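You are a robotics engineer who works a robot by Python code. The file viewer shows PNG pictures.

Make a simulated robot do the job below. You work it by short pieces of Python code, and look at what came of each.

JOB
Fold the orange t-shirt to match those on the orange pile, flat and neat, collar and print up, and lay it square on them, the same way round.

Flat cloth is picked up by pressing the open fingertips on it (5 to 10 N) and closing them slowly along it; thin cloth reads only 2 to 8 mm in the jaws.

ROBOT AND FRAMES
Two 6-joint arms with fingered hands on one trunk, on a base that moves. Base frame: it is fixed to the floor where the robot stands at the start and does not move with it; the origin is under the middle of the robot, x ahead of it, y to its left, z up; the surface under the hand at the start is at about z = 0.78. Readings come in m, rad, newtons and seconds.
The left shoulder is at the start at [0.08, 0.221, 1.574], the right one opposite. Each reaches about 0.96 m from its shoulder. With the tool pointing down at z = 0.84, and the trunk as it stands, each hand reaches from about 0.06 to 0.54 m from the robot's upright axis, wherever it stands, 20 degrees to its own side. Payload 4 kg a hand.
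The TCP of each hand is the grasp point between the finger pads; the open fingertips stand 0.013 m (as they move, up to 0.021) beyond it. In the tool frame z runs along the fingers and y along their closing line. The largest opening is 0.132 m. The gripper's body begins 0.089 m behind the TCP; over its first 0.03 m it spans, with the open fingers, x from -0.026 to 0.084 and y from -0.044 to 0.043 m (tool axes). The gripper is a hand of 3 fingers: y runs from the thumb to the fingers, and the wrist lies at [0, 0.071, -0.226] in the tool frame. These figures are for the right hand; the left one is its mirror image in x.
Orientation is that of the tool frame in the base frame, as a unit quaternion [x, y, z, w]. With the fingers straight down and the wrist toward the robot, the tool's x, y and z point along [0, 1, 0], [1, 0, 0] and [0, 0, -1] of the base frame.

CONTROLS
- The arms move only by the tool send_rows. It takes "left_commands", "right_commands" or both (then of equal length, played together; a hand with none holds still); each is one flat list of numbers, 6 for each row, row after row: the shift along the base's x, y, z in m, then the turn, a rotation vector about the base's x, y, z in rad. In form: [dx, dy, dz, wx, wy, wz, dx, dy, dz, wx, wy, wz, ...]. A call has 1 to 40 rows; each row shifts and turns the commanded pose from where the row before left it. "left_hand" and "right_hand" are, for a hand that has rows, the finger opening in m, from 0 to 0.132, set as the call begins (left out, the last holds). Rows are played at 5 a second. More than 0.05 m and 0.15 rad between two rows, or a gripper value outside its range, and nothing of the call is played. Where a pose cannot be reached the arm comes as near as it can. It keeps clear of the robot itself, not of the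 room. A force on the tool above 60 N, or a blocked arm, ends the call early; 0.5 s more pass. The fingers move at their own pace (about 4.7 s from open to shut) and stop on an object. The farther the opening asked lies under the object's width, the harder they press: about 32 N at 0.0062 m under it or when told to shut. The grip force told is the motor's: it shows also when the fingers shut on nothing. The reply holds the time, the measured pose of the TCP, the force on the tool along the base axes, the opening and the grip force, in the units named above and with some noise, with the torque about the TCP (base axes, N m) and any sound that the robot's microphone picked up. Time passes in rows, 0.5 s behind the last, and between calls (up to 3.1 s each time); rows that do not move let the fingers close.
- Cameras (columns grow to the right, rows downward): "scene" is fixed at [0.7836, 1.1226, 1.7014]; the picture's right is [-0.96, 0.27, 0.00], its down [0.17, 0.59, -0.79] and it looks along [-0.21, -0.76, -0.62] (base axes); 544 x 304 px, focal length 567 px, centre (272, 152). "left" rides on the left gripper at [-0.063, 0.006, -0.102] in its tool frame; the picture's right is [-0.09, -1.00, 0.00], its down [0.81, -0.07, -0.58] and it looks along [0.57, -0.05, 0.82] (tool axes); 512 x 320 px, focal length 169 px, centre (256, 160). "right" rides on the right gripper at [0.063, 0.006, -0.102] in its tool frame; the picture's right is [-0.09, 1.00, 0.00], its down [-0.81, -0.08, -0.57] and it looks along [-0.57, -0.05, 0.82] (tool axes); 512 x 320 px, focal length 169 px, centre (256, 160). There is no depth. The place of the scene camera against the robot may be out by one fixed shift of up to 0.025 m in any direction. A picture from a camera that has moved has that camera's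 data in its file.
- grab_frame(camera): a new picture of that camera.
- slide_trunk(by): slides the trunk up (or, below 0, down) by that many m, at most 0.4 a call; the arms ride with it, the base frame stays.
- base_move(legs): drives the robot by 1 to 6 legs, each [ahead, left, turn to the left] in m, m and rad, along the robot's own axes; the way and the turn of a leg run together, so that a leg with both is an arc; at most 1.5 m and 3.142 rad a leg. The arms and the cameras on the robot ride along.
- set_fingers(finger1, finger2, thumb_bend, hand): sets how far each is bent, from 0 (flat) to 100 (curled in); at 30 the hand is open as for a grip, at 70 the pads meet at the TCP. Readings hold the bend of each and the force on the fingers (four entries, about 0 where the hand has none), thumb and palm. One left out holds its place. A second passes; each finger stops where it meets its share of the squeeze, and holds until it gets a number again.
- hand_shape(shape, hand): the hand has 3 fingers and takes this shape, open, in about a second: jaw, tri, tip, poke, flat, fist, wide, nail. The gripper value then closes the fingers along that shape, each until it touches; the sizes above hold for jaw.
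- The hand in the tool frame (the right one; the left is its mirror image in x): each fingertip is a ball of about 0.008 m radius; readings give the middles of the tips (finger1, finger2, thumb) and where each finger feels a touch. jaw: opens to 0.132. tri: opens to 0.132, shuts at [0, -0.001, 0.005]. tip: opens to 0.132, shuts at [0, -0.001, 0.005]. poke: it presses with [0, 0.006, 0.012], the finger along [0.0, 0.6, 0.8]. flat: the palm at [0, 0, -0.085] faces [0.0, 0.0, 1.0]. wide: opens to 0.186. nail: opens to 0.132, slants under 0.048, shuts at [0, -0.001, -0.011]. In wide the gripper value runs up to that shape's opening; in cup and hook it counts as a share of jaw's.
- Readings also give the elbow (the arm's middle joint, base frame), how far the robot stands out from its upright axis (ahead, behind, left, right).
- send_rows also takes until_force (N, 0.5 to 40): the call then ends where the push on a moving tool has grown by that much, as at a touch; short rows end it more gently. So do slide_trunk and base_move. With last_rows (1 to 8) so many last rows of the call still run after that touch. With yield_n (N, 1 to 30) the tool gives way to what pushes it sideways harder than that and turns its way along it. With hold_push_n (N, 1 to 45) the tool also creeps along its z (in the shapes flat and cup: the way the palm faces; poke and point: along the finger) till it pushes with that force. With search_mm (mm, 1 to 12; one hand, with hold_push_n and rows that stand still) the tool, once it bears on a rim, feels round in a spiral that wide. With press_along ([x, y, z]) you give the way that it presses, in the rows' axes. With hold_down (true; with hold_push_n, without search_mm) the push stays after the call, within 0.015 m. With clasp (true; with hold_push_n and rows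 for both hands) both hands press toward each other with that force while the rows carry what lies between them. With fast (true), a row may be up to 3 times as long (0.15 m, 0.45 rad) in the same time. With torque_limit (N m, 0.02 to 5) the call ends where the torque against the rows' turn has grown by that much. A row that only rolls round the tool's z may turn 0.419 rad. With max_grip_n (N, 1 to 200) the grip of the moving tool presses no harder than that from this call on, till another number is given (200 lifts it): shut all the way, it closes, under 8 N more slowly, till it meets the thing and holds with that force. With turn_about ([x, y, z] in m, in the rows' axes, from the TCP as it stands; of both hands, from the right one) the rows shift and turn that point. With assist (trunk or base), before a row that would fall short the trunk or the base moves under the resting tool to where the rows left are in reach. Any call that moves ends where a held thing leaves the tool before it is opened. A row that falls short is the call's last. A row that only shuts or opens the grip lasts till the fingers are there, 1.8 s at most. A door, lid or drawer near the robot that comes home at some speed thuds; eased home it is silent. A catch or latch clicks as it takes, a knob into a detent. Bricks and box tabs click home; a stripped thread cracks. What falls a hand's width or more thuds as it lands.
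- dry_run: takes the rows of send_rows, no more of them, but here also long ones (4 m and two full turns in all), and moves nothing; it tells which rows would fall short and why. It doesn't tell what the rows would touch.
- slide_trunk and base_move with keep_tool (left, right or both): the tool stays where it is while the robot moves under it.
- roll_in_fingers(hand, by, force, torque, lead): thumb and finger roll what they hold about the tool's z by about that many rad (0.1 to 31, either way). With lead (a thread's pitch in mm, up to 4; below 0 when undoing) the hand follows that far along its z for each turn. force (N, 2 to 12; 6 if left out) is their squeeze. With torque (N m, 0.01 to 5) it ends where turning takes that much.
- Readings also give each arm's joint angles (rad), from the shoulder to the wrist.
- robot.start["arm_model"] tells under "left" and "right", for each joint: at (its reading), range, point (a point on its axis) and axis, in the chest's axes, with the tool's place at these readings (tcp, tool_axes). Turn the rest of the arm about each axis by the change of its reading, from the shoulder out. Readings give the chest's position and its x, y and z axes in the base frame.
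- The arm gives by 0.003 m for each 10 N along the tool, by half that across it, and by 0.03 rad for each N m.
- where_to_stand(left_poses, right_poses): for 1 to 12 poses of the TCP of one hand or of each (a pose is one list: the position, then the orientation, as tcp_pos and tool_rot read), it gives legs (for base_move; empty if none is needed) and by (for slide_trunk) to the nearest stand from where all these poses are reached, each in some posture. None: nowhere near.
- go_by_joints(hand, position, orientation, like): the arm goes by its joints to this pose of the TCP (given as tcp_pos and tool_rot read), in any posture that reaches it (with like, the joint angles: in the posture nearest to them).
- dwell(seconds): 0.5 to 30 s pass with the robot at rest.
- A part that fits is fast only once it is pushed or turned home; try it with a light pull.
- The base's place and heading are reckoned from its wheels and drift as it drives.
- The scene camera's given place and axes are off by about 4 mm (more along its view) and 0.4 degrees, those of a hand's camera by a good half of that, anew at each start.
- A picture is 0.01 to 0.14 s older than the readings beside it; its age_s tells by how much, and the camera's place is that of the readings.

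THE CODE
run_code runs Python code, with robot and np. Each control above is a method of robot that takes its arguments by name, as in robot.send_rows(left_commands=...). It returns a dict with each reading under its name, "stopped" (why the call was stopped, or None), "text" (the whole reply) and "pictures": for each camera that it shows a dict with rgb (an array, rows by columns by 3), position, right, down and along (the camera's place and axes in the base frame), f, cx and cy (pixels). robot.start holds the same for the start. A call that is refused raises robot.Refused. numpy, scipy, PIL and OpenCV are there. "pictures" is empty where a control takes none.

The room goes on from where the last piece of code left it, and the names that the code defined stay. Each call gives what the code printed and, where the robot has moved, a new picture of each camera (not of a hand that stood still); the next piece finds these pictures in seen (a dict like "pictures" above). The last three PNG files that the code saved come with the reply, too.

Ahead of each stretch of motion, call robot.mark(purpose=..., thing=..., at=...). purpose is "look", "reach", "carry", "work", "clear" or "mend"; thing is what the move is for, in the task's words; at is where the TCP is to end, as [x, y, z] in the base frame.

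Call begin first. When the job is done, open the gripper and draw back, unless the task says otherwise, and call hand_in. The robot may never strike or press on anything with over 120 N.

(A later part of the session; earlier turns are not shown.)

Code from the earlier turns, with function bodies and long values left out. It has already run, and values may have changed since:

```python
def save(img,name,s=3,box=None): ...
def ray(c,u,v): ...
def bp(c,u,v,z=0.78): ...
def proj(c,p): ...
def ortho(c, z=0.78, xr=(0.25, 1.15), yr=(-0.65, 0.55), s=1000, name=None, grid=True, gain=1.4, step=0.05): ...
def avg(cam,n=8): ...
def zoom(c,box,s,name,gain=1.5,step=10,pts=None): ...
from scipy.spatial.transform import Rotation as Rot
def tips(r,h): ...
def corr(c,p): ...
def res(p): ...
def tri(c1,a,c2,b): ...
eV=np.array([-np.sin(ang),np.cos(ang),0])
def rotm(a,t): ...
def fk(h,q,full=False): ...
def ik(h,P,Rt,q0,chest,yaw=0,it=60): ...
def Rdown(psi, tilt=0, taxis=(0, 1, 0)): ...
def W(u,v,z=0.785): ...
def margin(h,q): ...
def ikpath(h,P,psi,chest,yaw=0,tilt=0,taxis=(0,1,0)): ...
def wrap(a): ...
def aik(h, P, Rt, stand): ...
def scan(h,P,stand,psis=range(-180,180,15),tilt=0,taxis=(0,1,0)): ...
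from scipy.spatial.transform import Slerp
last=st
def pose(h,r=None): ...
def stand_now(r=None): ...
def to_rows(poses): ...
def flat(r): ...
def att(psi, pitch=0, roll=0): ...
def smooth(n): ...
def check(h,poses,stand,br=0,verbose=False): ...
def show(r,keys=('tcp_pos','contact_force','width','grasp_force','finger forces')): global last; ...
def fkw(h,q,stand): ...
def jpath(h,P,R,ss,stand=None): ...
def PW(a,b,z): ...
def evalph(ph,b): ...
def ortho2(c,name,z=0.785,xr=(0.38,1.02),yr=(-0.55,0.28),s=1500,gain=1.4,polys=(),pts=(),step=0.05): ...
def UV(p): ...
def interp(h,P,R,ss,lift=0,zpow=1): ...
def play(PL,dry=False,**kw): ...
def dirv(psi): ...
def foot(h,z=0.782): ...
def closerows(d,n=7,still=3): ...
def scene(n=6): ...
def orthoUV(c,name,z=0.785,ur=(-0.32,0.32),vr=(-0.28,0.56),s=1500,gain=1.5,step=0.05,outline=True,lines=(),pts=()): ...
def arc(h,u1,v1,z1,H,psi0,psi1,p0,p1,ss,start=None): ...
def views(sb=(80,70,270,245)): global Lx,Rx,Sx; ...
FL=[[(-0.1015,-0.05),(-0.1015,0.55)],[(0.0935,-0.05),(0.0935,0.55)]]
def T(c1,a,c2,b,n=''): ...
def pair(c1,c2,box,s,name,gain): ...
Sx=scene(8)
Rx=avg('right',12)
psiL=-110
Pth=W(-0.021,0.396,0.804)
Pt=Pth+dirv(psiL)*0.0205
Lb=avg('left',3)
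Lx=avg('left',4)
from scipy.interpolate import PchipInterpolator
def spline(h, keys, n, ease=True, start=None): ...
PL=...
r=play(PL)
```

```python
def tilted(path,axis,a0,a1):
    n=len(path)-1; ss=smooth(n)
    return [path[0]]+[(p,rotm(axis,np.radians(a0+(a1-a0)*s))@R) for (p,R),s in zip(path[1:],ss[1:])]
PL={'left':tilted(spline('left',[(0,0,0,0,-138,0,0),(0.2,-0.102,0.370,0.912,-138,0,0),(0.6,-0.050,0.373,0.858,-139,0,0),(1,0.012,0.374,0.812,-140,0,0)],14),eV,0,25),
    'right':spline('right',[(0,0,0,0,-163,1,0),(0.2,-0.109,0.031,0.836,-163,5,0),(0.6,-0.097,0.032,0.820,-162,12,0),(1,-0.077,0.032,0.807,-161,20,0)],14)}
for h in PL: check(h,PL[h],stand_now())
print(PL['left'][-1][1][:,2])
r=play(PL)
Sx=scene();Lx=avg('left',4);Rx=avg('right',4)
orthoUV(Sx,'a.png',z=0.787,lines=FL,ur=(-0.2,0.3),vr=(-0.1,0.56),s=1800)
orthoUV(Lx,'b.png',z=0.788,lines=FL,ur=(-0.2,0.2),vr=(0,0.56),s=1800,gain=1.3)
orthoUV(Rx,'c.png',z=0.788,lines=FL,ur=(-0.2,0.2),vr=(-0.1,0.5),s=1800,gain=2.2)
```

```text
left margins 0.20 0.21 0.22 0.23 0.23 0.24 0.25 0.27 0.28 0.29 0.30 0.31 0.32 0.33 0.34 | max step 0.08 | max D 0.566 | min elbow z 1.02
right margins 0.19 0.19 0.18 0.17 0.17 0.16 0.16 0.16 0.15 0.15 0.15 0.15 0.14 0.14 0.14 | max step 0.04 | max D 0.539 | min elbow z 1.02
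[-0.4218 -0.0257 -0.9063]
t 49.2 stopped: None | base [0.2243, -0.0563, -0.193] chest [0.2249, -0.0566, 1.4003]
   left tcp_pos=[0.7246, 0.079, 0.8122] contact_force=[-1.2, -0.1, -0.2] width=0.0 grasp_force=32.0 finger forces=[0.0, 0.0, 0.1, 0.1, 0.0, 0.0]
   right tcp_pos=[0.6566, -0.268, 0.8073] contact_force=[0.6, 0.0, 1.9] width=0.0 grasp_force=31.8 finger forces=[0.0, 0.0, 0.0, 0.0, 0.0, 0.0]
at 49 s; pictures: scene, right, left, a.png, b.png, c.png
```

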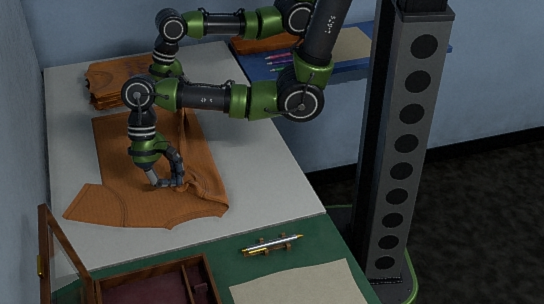

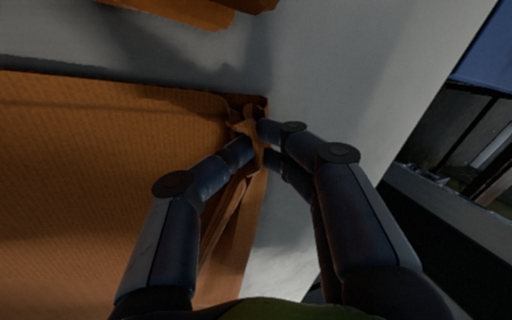

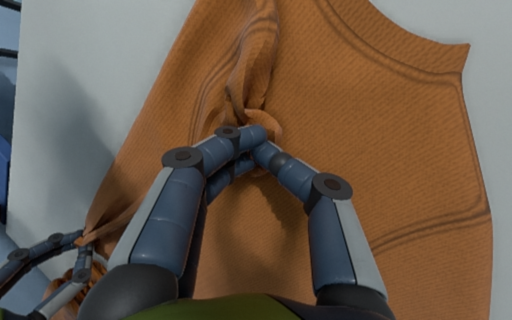

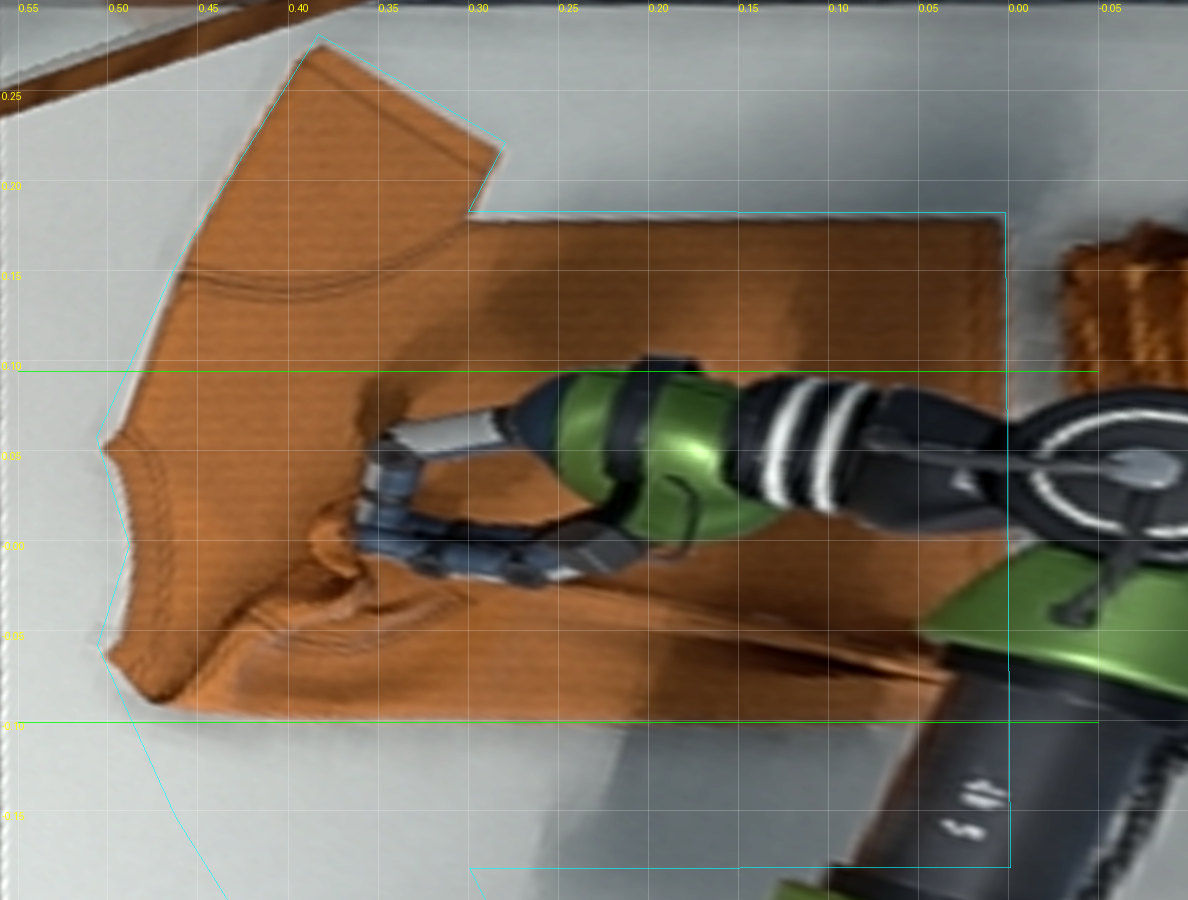

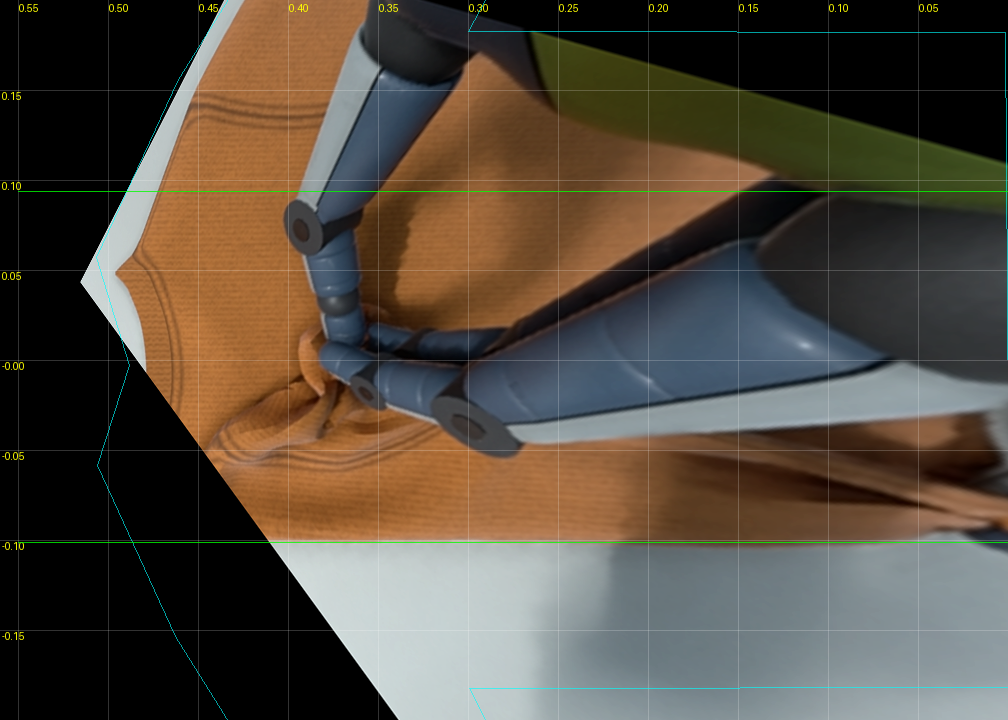

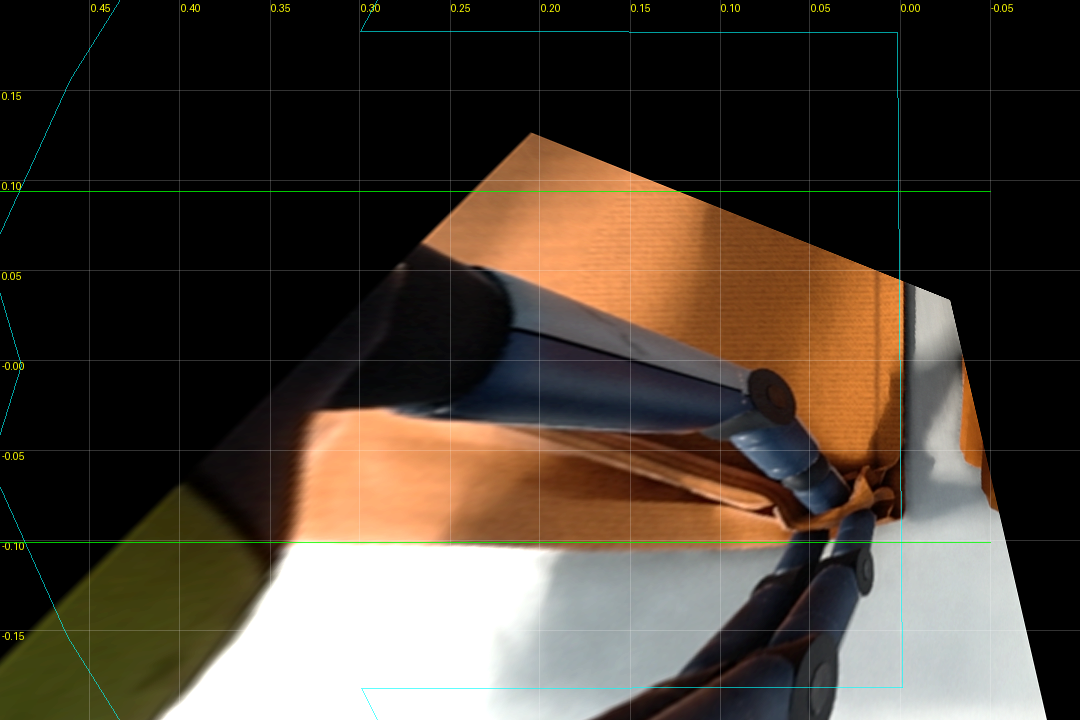

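```python
zoom(Sx,(140,150,240,235),11,'a.png',step=0,gain=1.8)
zoom(Lx,(150,0,360,220),5,'b.png',step=0,gain=1.4)
zoom(Rx,(170,70,320,250),6,'c.png',step=0,gain=2.6)
```

```text
at 49 s; pictures: a.png, b.png, c.png
```

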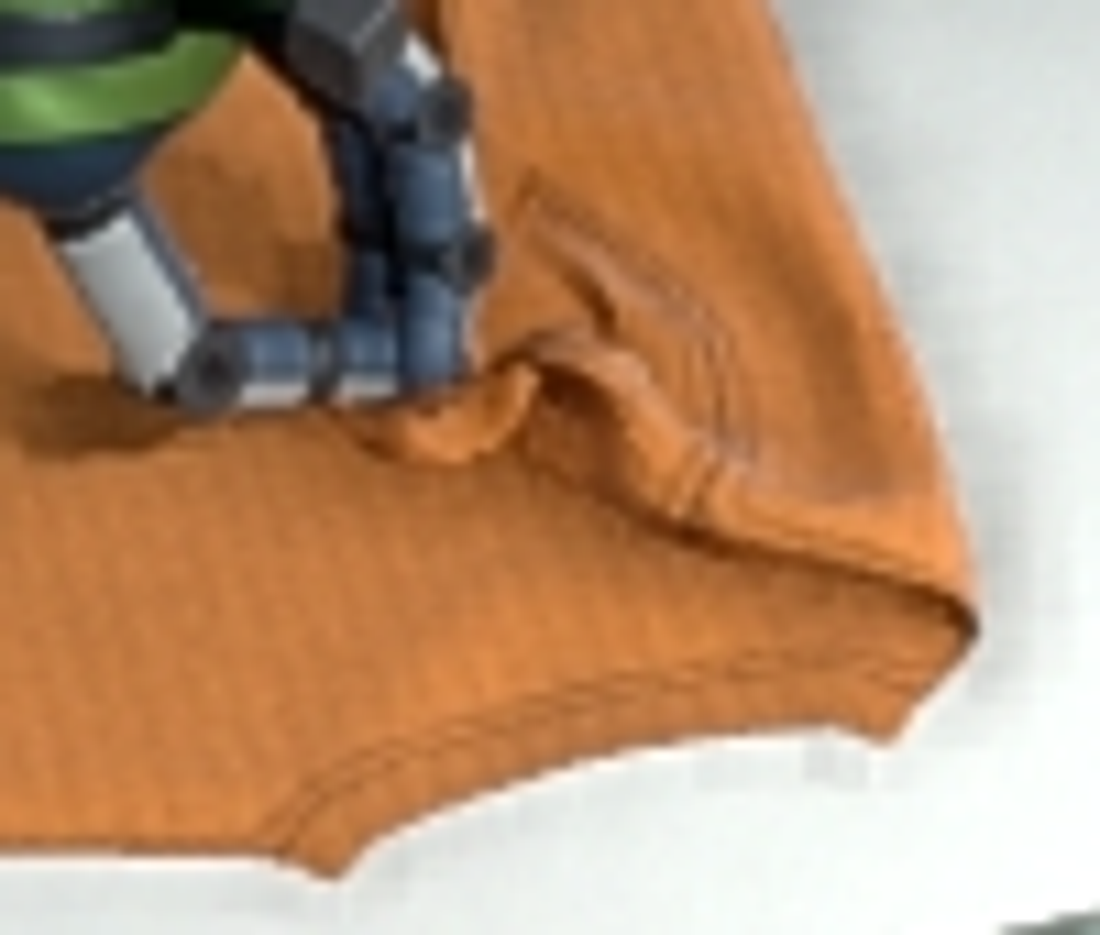

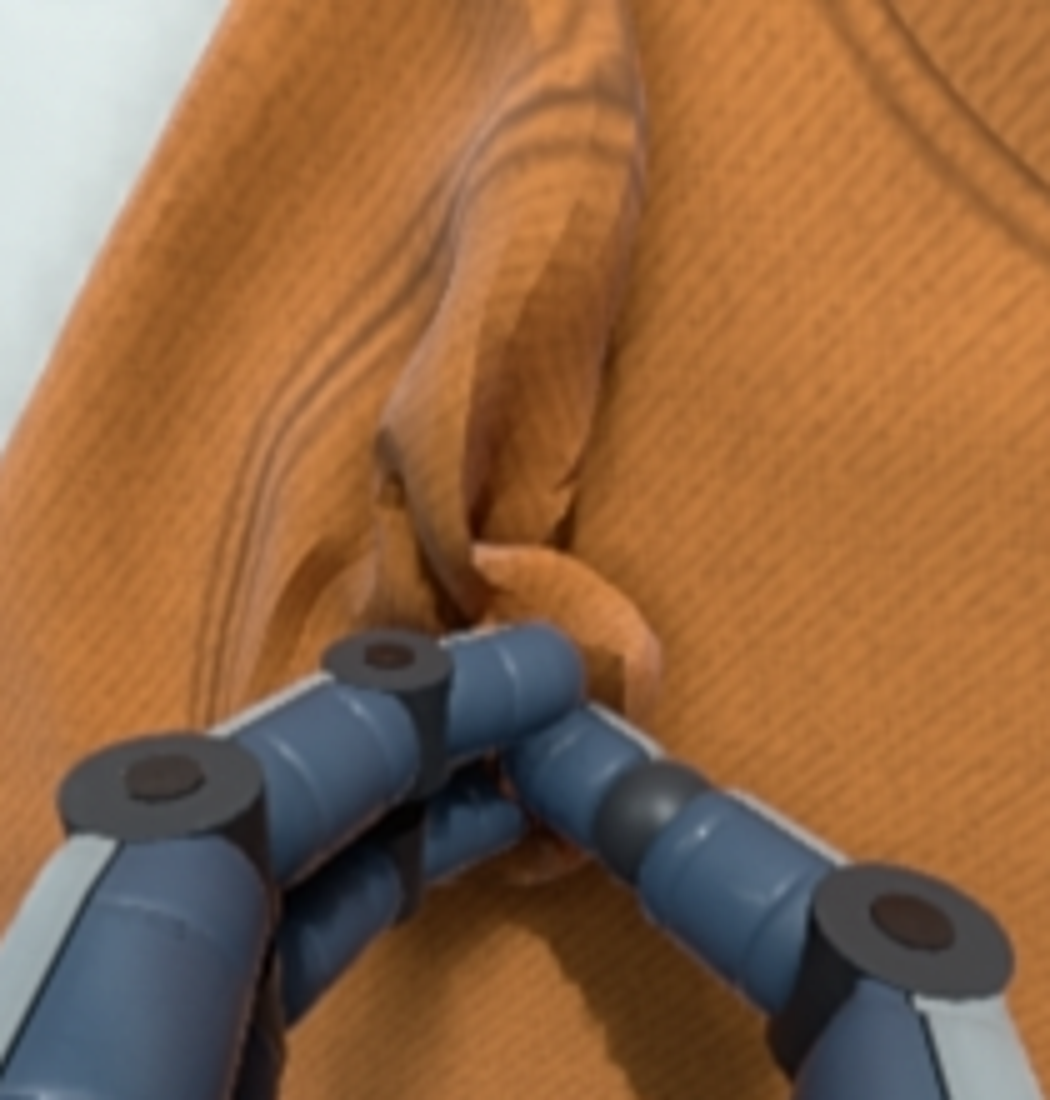

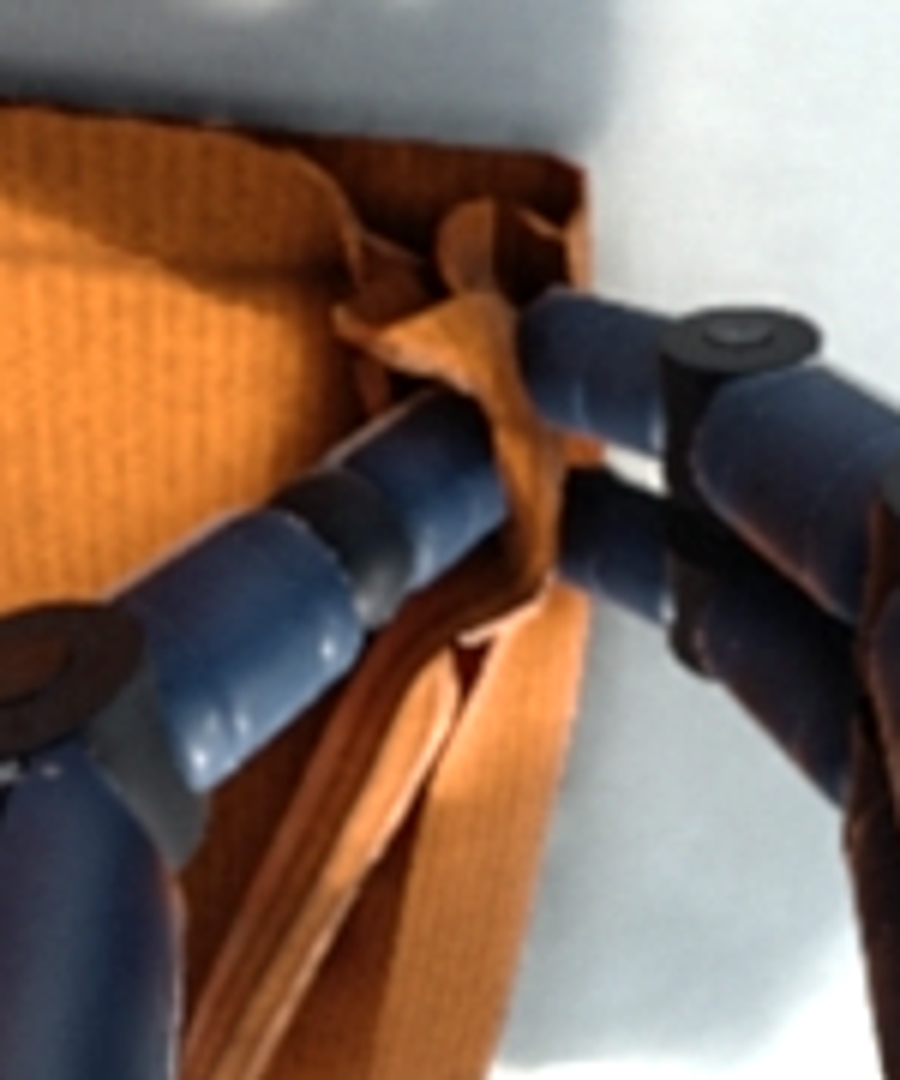

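```python
PL={'left':interp('left',W(0.042,0.372,0.810),pose('left')[1],smooth(5))}
check('left',PL['left'],stand_now())
r=play(PL)
Sx=scene();Lx=avg('left',4)
orthoUV(Sx,'a.png',z=0.787,lines=FL,ur=(-0.2,0.3),vr=(-0.1,0.56),s=1800)
zoom(Lx,(120,0,360,240),4,'b.png',step=0,gain=1.4)
```

```text
left margins 0.34 0.35 0.36 0.36 0.37 0.38 | max step 0.03 | max D 0.589 | min elbow z 1.03
t 51.2 stopped: None | base [0.2243, -0.0563, -0.193] chest [0.2251, -0.0566, 1.4003]
   left tcp_pos=[0.7562, 0.0786, 0.8097] contact_force=[-1.4, -0.7, 0.0] width=0.0 grasp_force=32.0 finger forces=[0.1, 0.1, 0.1, 0.0, 0.0, 0.0]
   right tcp_pos=[0.6568, -0.2676, 0.8075] contact_force=[-0.1, 0.2, 1.3] width=0.0 grasp_force=32.6 finger forces=[0.0, 0.0, 0.1, 0.0, 0.0, 0.0]
at 51 s; pictures: scene, left, a.png, b.png
```

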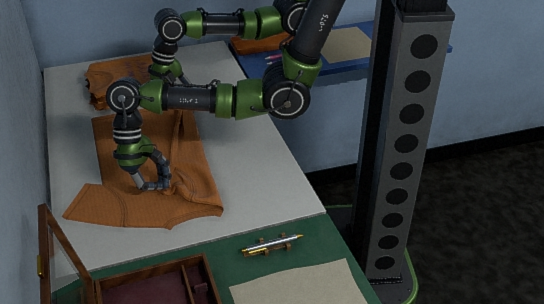

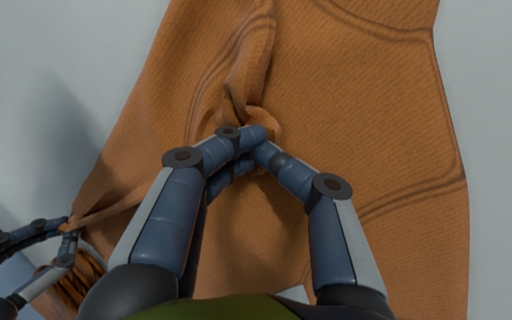

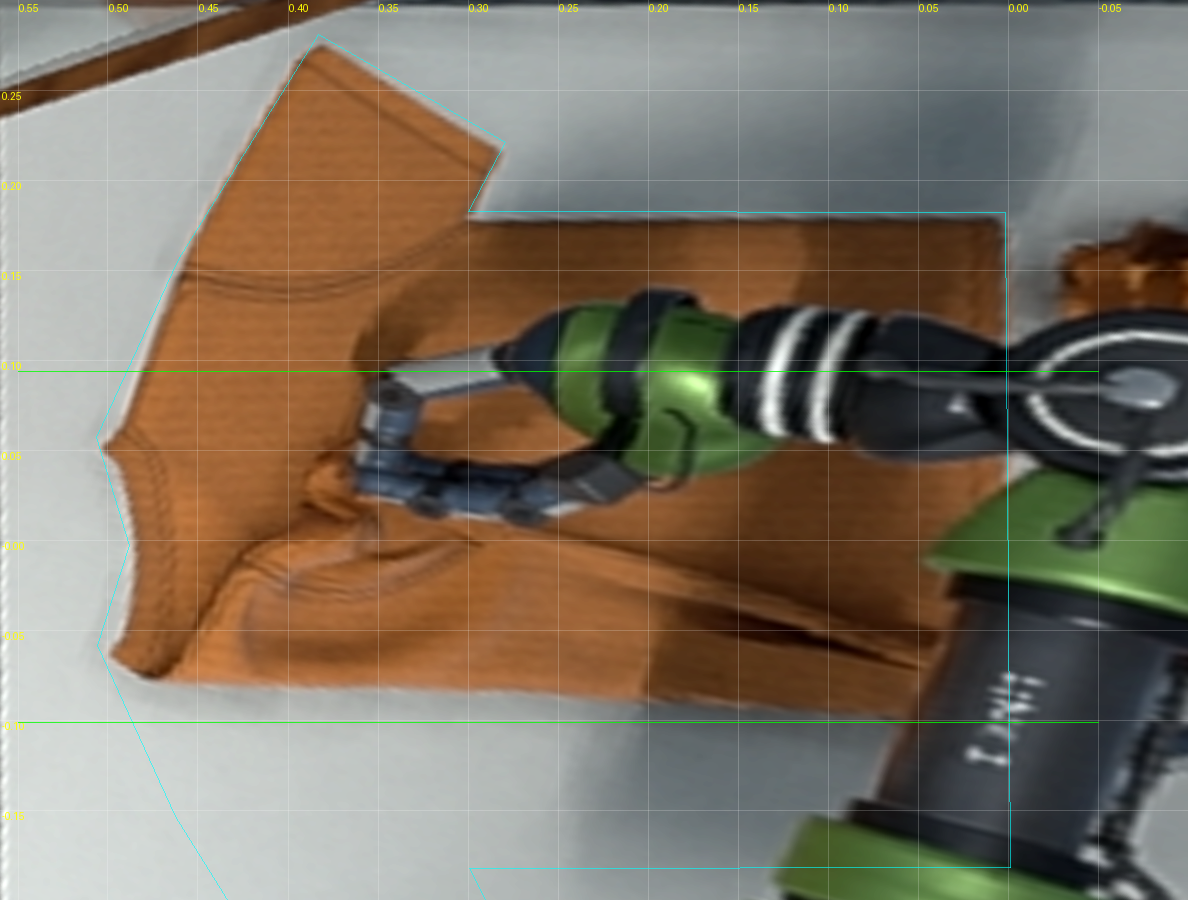

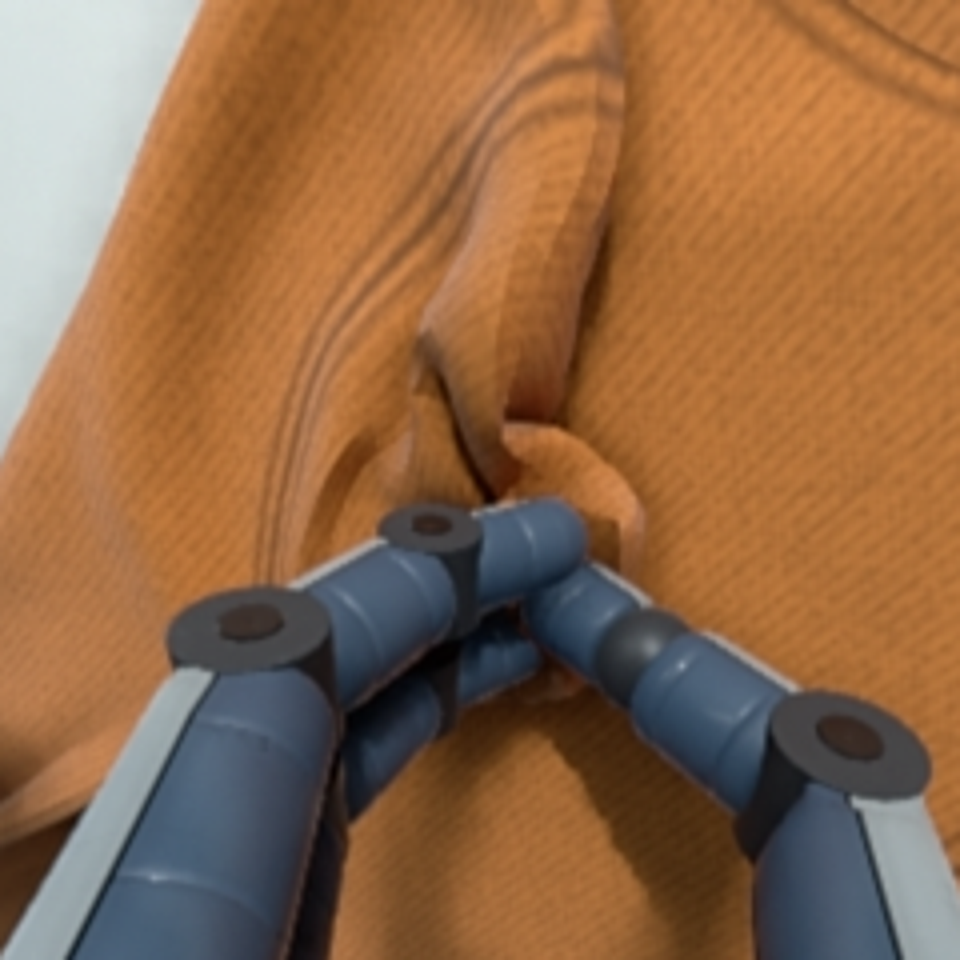

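```python
robot.mark(purpose='mend',thing='orange t-shirt, near fold pulled too far in',at=[float(x) for x in W(0.010,0.374,0.811)])
up=tilted(spline('left',[(0,0,0,0,-140,0,0),(0.4,-0.01,0.373,0.865,-140,0,0),(1,-0.104,0.372,0.922,-140,0,0)],10),eV,25,15)
dn=tilted(spline('left',[(0,0,0,0,-140,0,0),(0.15,-0.104,0.373,0.908,-140,0,0),(0.6,-0.052,0.375,0.856,-140,0,0),(1,0.010,0.375,0.811,-140,0,0)],12,start=up[-1]),eV,15,35)
PL={'left':up+dn[1:]}
check('left',PL['left'],stand_now())
r=play(PL)
Sx=scene();Lx=avg('left',4)
orthoUV(Sx,'a.png',z=0.787,lines=FL,ur=(-0.2,0.3),vr=(-0.1,0.56),s=1800)
zoom(Lx,(120,0,360,240),4,'b.png',step=0,gain=1.4)
```

```text
left margins 0.38 0.35 0.31 0.27 0.24 0.20 0.17 0.14 0.12 0.10 0.09 0.09 0.09 0.10 0.11 0.12 0.14 0.16 0.18 0.20 0.22 0.24 0.26 | max step 0.10 | max D 0.601 | min elbow z 1.02
t 56.3 stopped: None | base [0.2243, -0.0563, -0.193] chest [0.2256, -0.0566, 1.4003]
   left tcp_pos=[0.7232, 0.0799, 0.8112] contact_force=[-0.9, 0.3, -0.3] width=0.0 grasp_force=32.0 finger forces=[0.0, 0.0, 0.0, 0.0, 0.1, 0.0]
   right tcp_pos=[0.657, -0.2676, 0.8074] contact_force=[0.0, 0.0, 1.2] width=0.0 grasp_force=32.0 finger forces=[0.0, 0.0, 0.0, 0.1, 0.0, 0.0]
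at 56 s; pictures: scene, left, a.png, b.png
```

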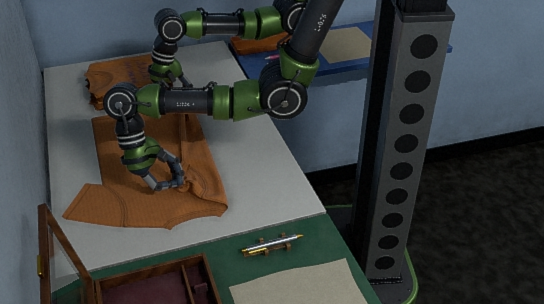

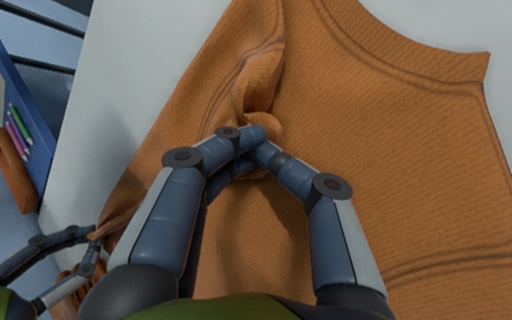

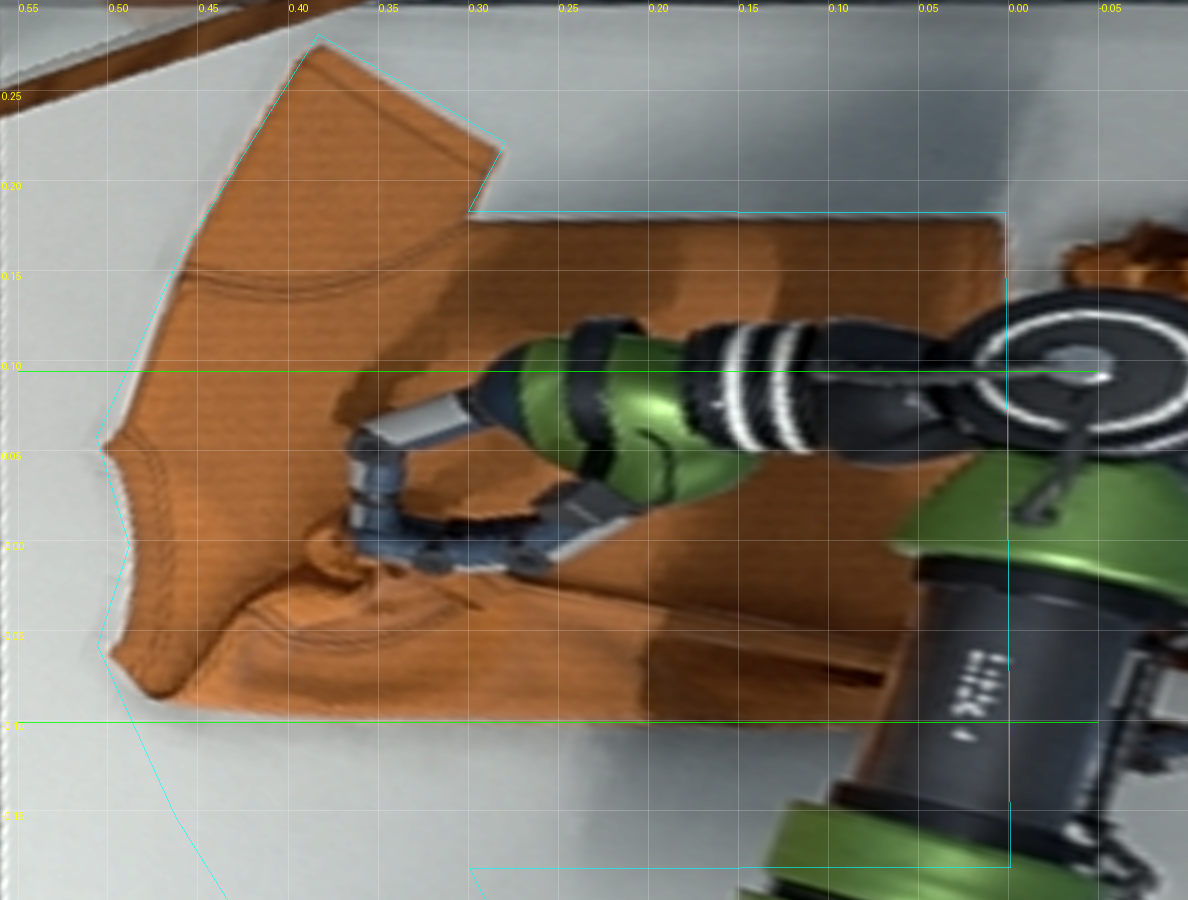

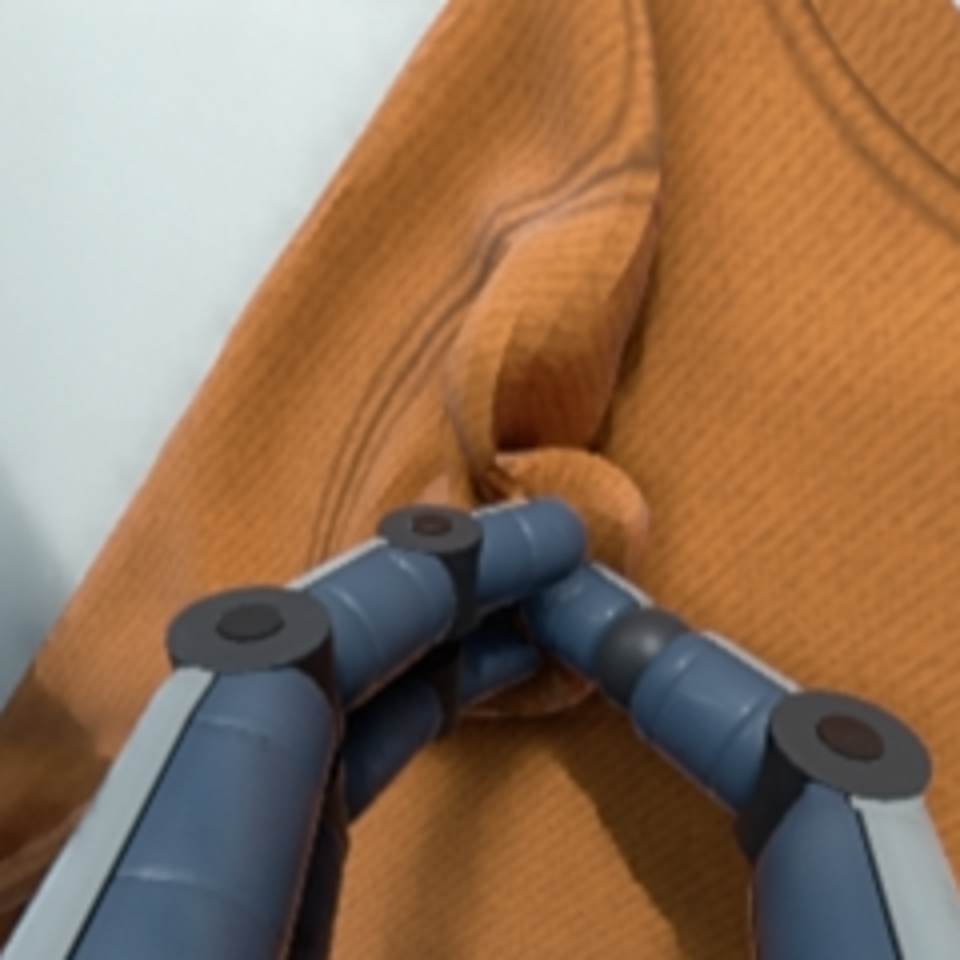

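```python
robot.mark(purpose='work',thing='orange t-shirt, smooth the folded-in ends',at=[float(x) for x in W(0.09,0.378,0.805)])
ss=np.linspace(0,1,10)
def lagged(h,P,R,n,ppow=1.6):
    p0,Ra=pose(h); sl=Slerp([0,1],Rot.from_matrix([Ra,R])); out=[]
    for s in np.linspace(0,1,n+1):
        p=p0+(np.array(P)-p0)*s**ppow; p[2]=p0[2]+(P[2]-p0[2])*s
        out.append((p,sl(min(1,s*1.15)).as_matrix()))
    return out
PL={'left':lagged('left',W(0.048,0.380,0.805),att(-150,-3),9),'right':lagged('right',W(-0.040,0.031,0.805),att(-162,-6),9)}
for h in PL: check(h,PL[h],stand_now())
r=play(PL,left_hand=0.024,right_hand=0.024)
Sx=scene();Lx=avg('left',4);Rx=avg('right',4)
orthoUV(Sx,'a.png',z=0.787,lines=FL,ur=(-0.2,0.3),vr=(-0.1,0.56),s=1800)
zoom(Lx,(120,0,360,240),4,'b.png',step=0,gain=1.4)
zoom(Rx,(170,70,340,250),6,'c.png',step=0,gain=2.6)
```

```text
left margins 0.26 0.30 0.36 0.42 0.49 0.57 0.65 0.74 0.76 0.76 | max step 0.09 | max D 0.601 | min elbow z 1.02
right margins 0.14 0.15 0.16 0.18 0.20 0.22 0.24 0.27 0.30 0.30 | max step 0.06 | max D 0.539 | min elbow z 1.02
t 58.7 stopped: None | base [0.2243, -0.0563, -0.193] chest [0.2247, -0.0566, 1.4003]
   left tcp_pos=[0.7613, 0.0867, 0.8055] contact_force=[-1.0, -0.8, 0.1] width=0.0246 grasp_force=0.1 finger forces=[0.0, 0.1, 0.1, 0.0, 0.1, 0.0]
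   right tcp_pos=[0.6944, -0.2666, 0.8041] contact_force=[-0.9, -1.0, -0.2] width=0.0258 grasp_force=0.1 finger forces=[0.1, 0.0, 0.0, 0.0, 0.0, 0.1]
at 59 s; pictures: scene, right, left, a.png, b.png, c.png
```

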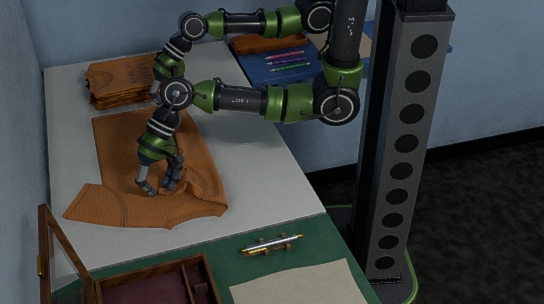

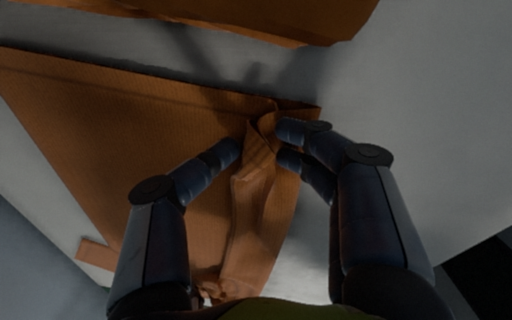

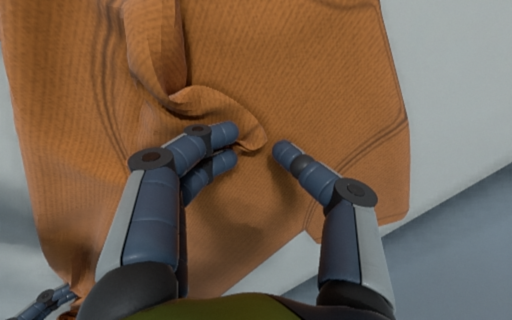

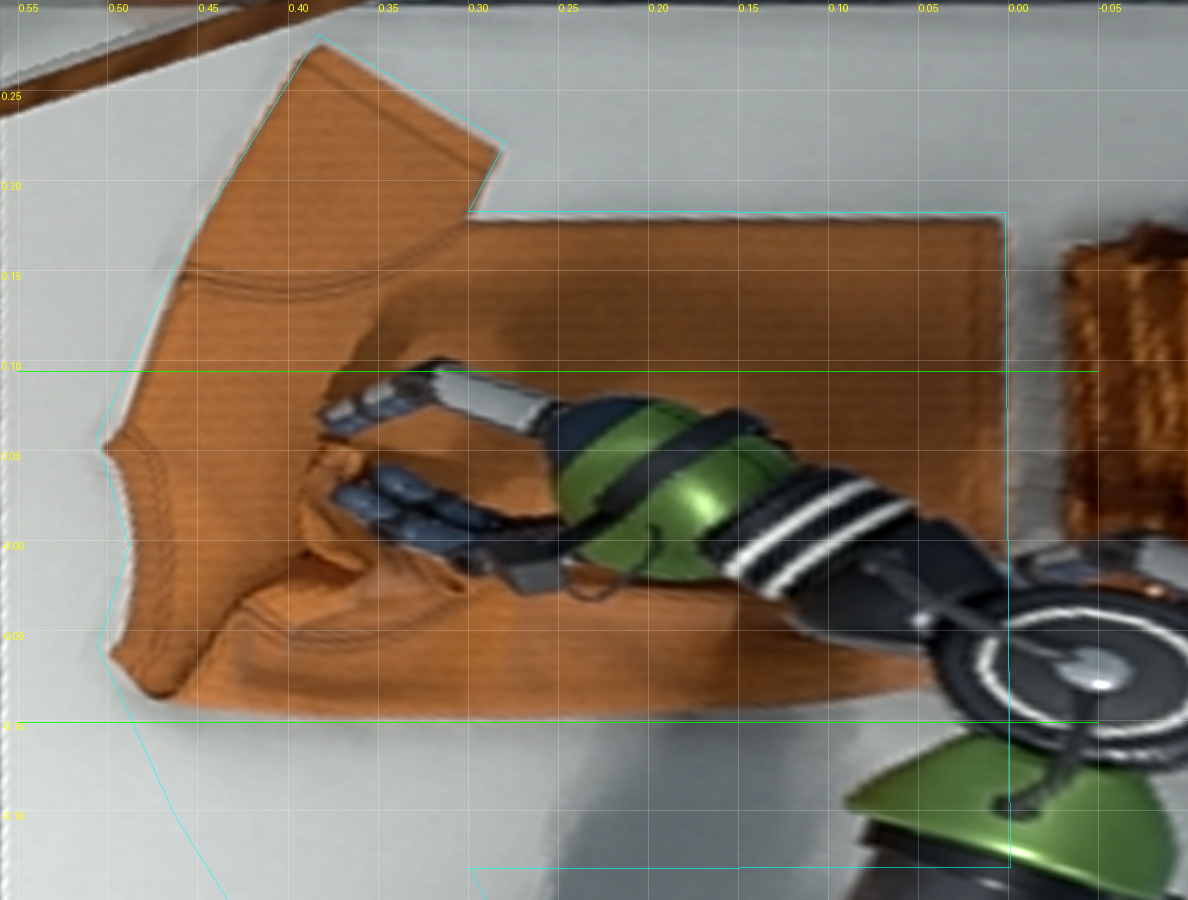

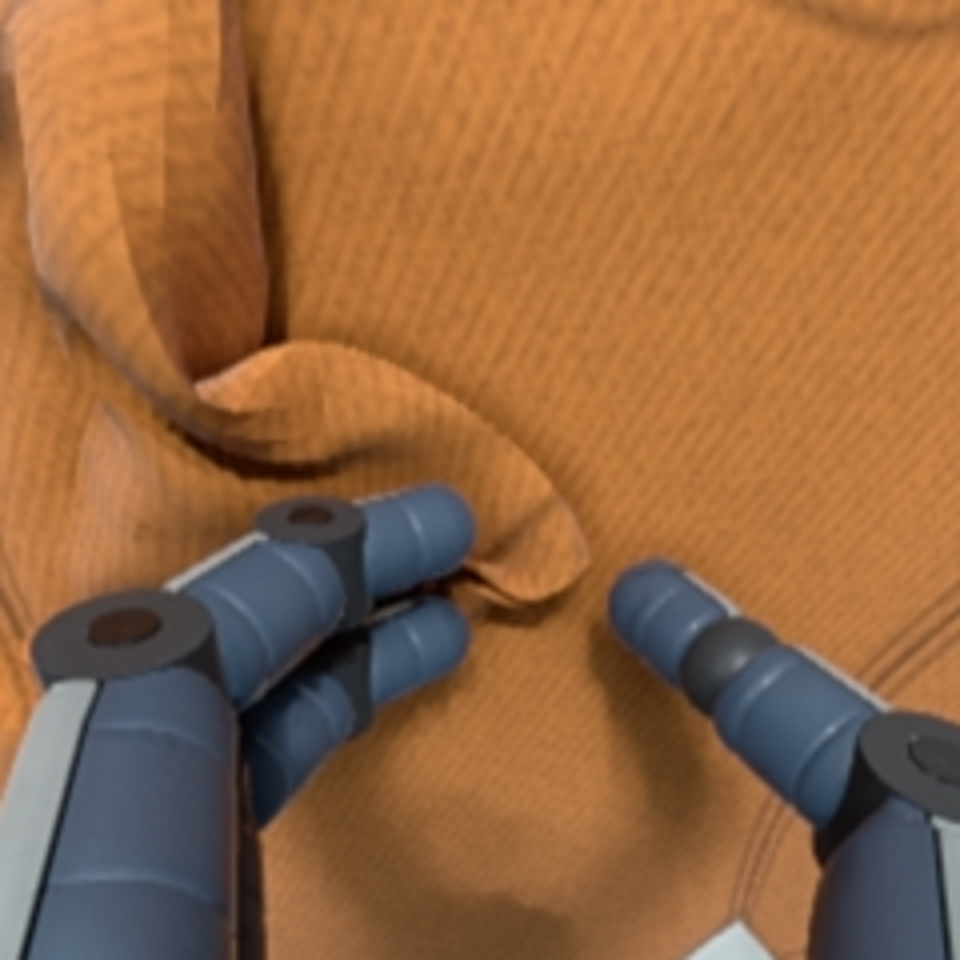

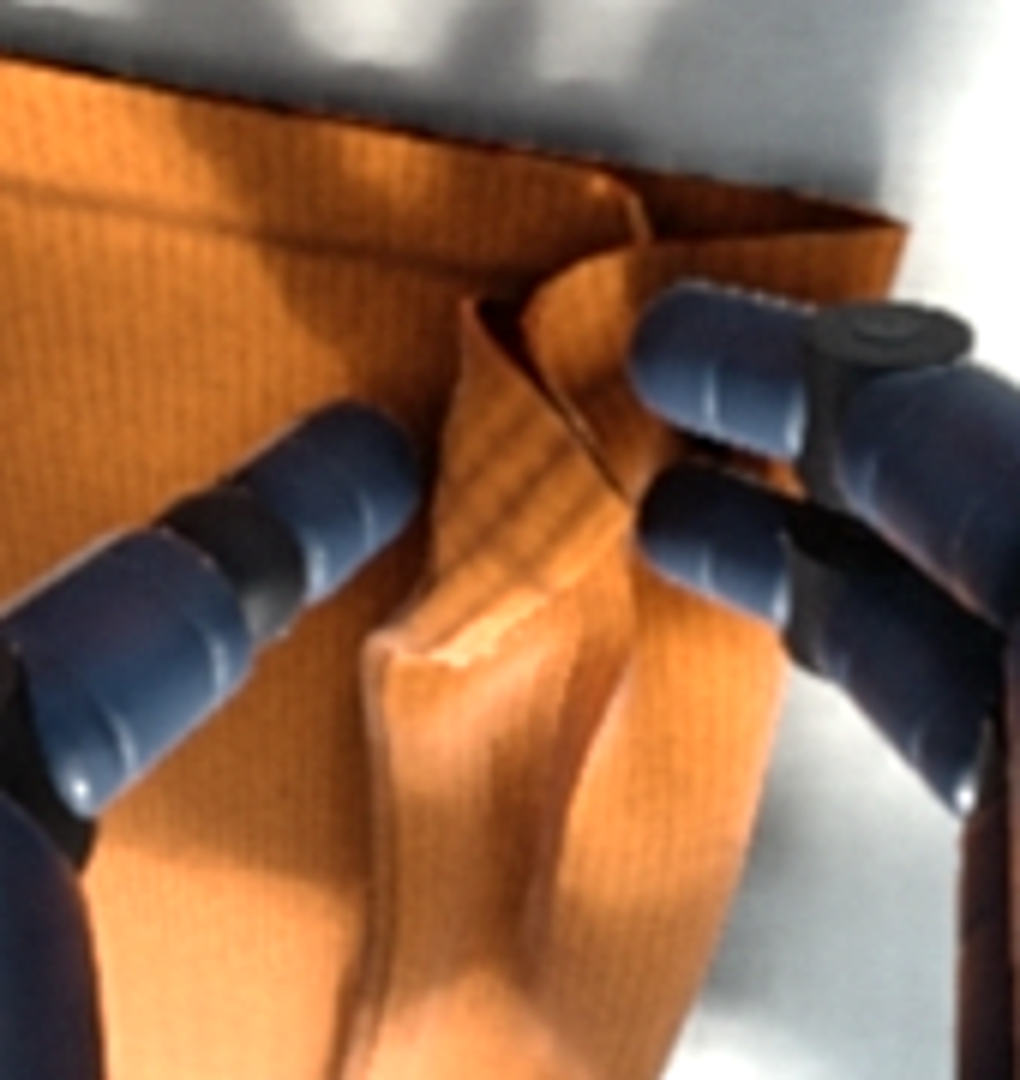

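```python
orthoUV(Rx,'a.png',z=0.789,lines=FL,ur=(-0.15,0.08),vr=(-0.05,0.35),s=3500,gain=2.4,step=0.02,pts=UV(tips(last,'right')))
orthoUV(Lx,'b.png',z=0.789,lines=FL,ur=(-0.15,0.15),vr=(-0.05,0.5),s=2500,gain=1.4,step=0.02)
print(tips(last,'right'),UV(tips(last,'right')))
```

```text
[[ 0.6802 -0.284   0.797 ]
 [ 0.6715 -0.262   0.7972]
 [ 0.7159 -0.2602  0.803 ]] [[-0.0552  0.0146]
 [-0.0625  0.0371]
 [-0.0181  0.0362]]
at 59 s; pictures: a.png, b.png
```

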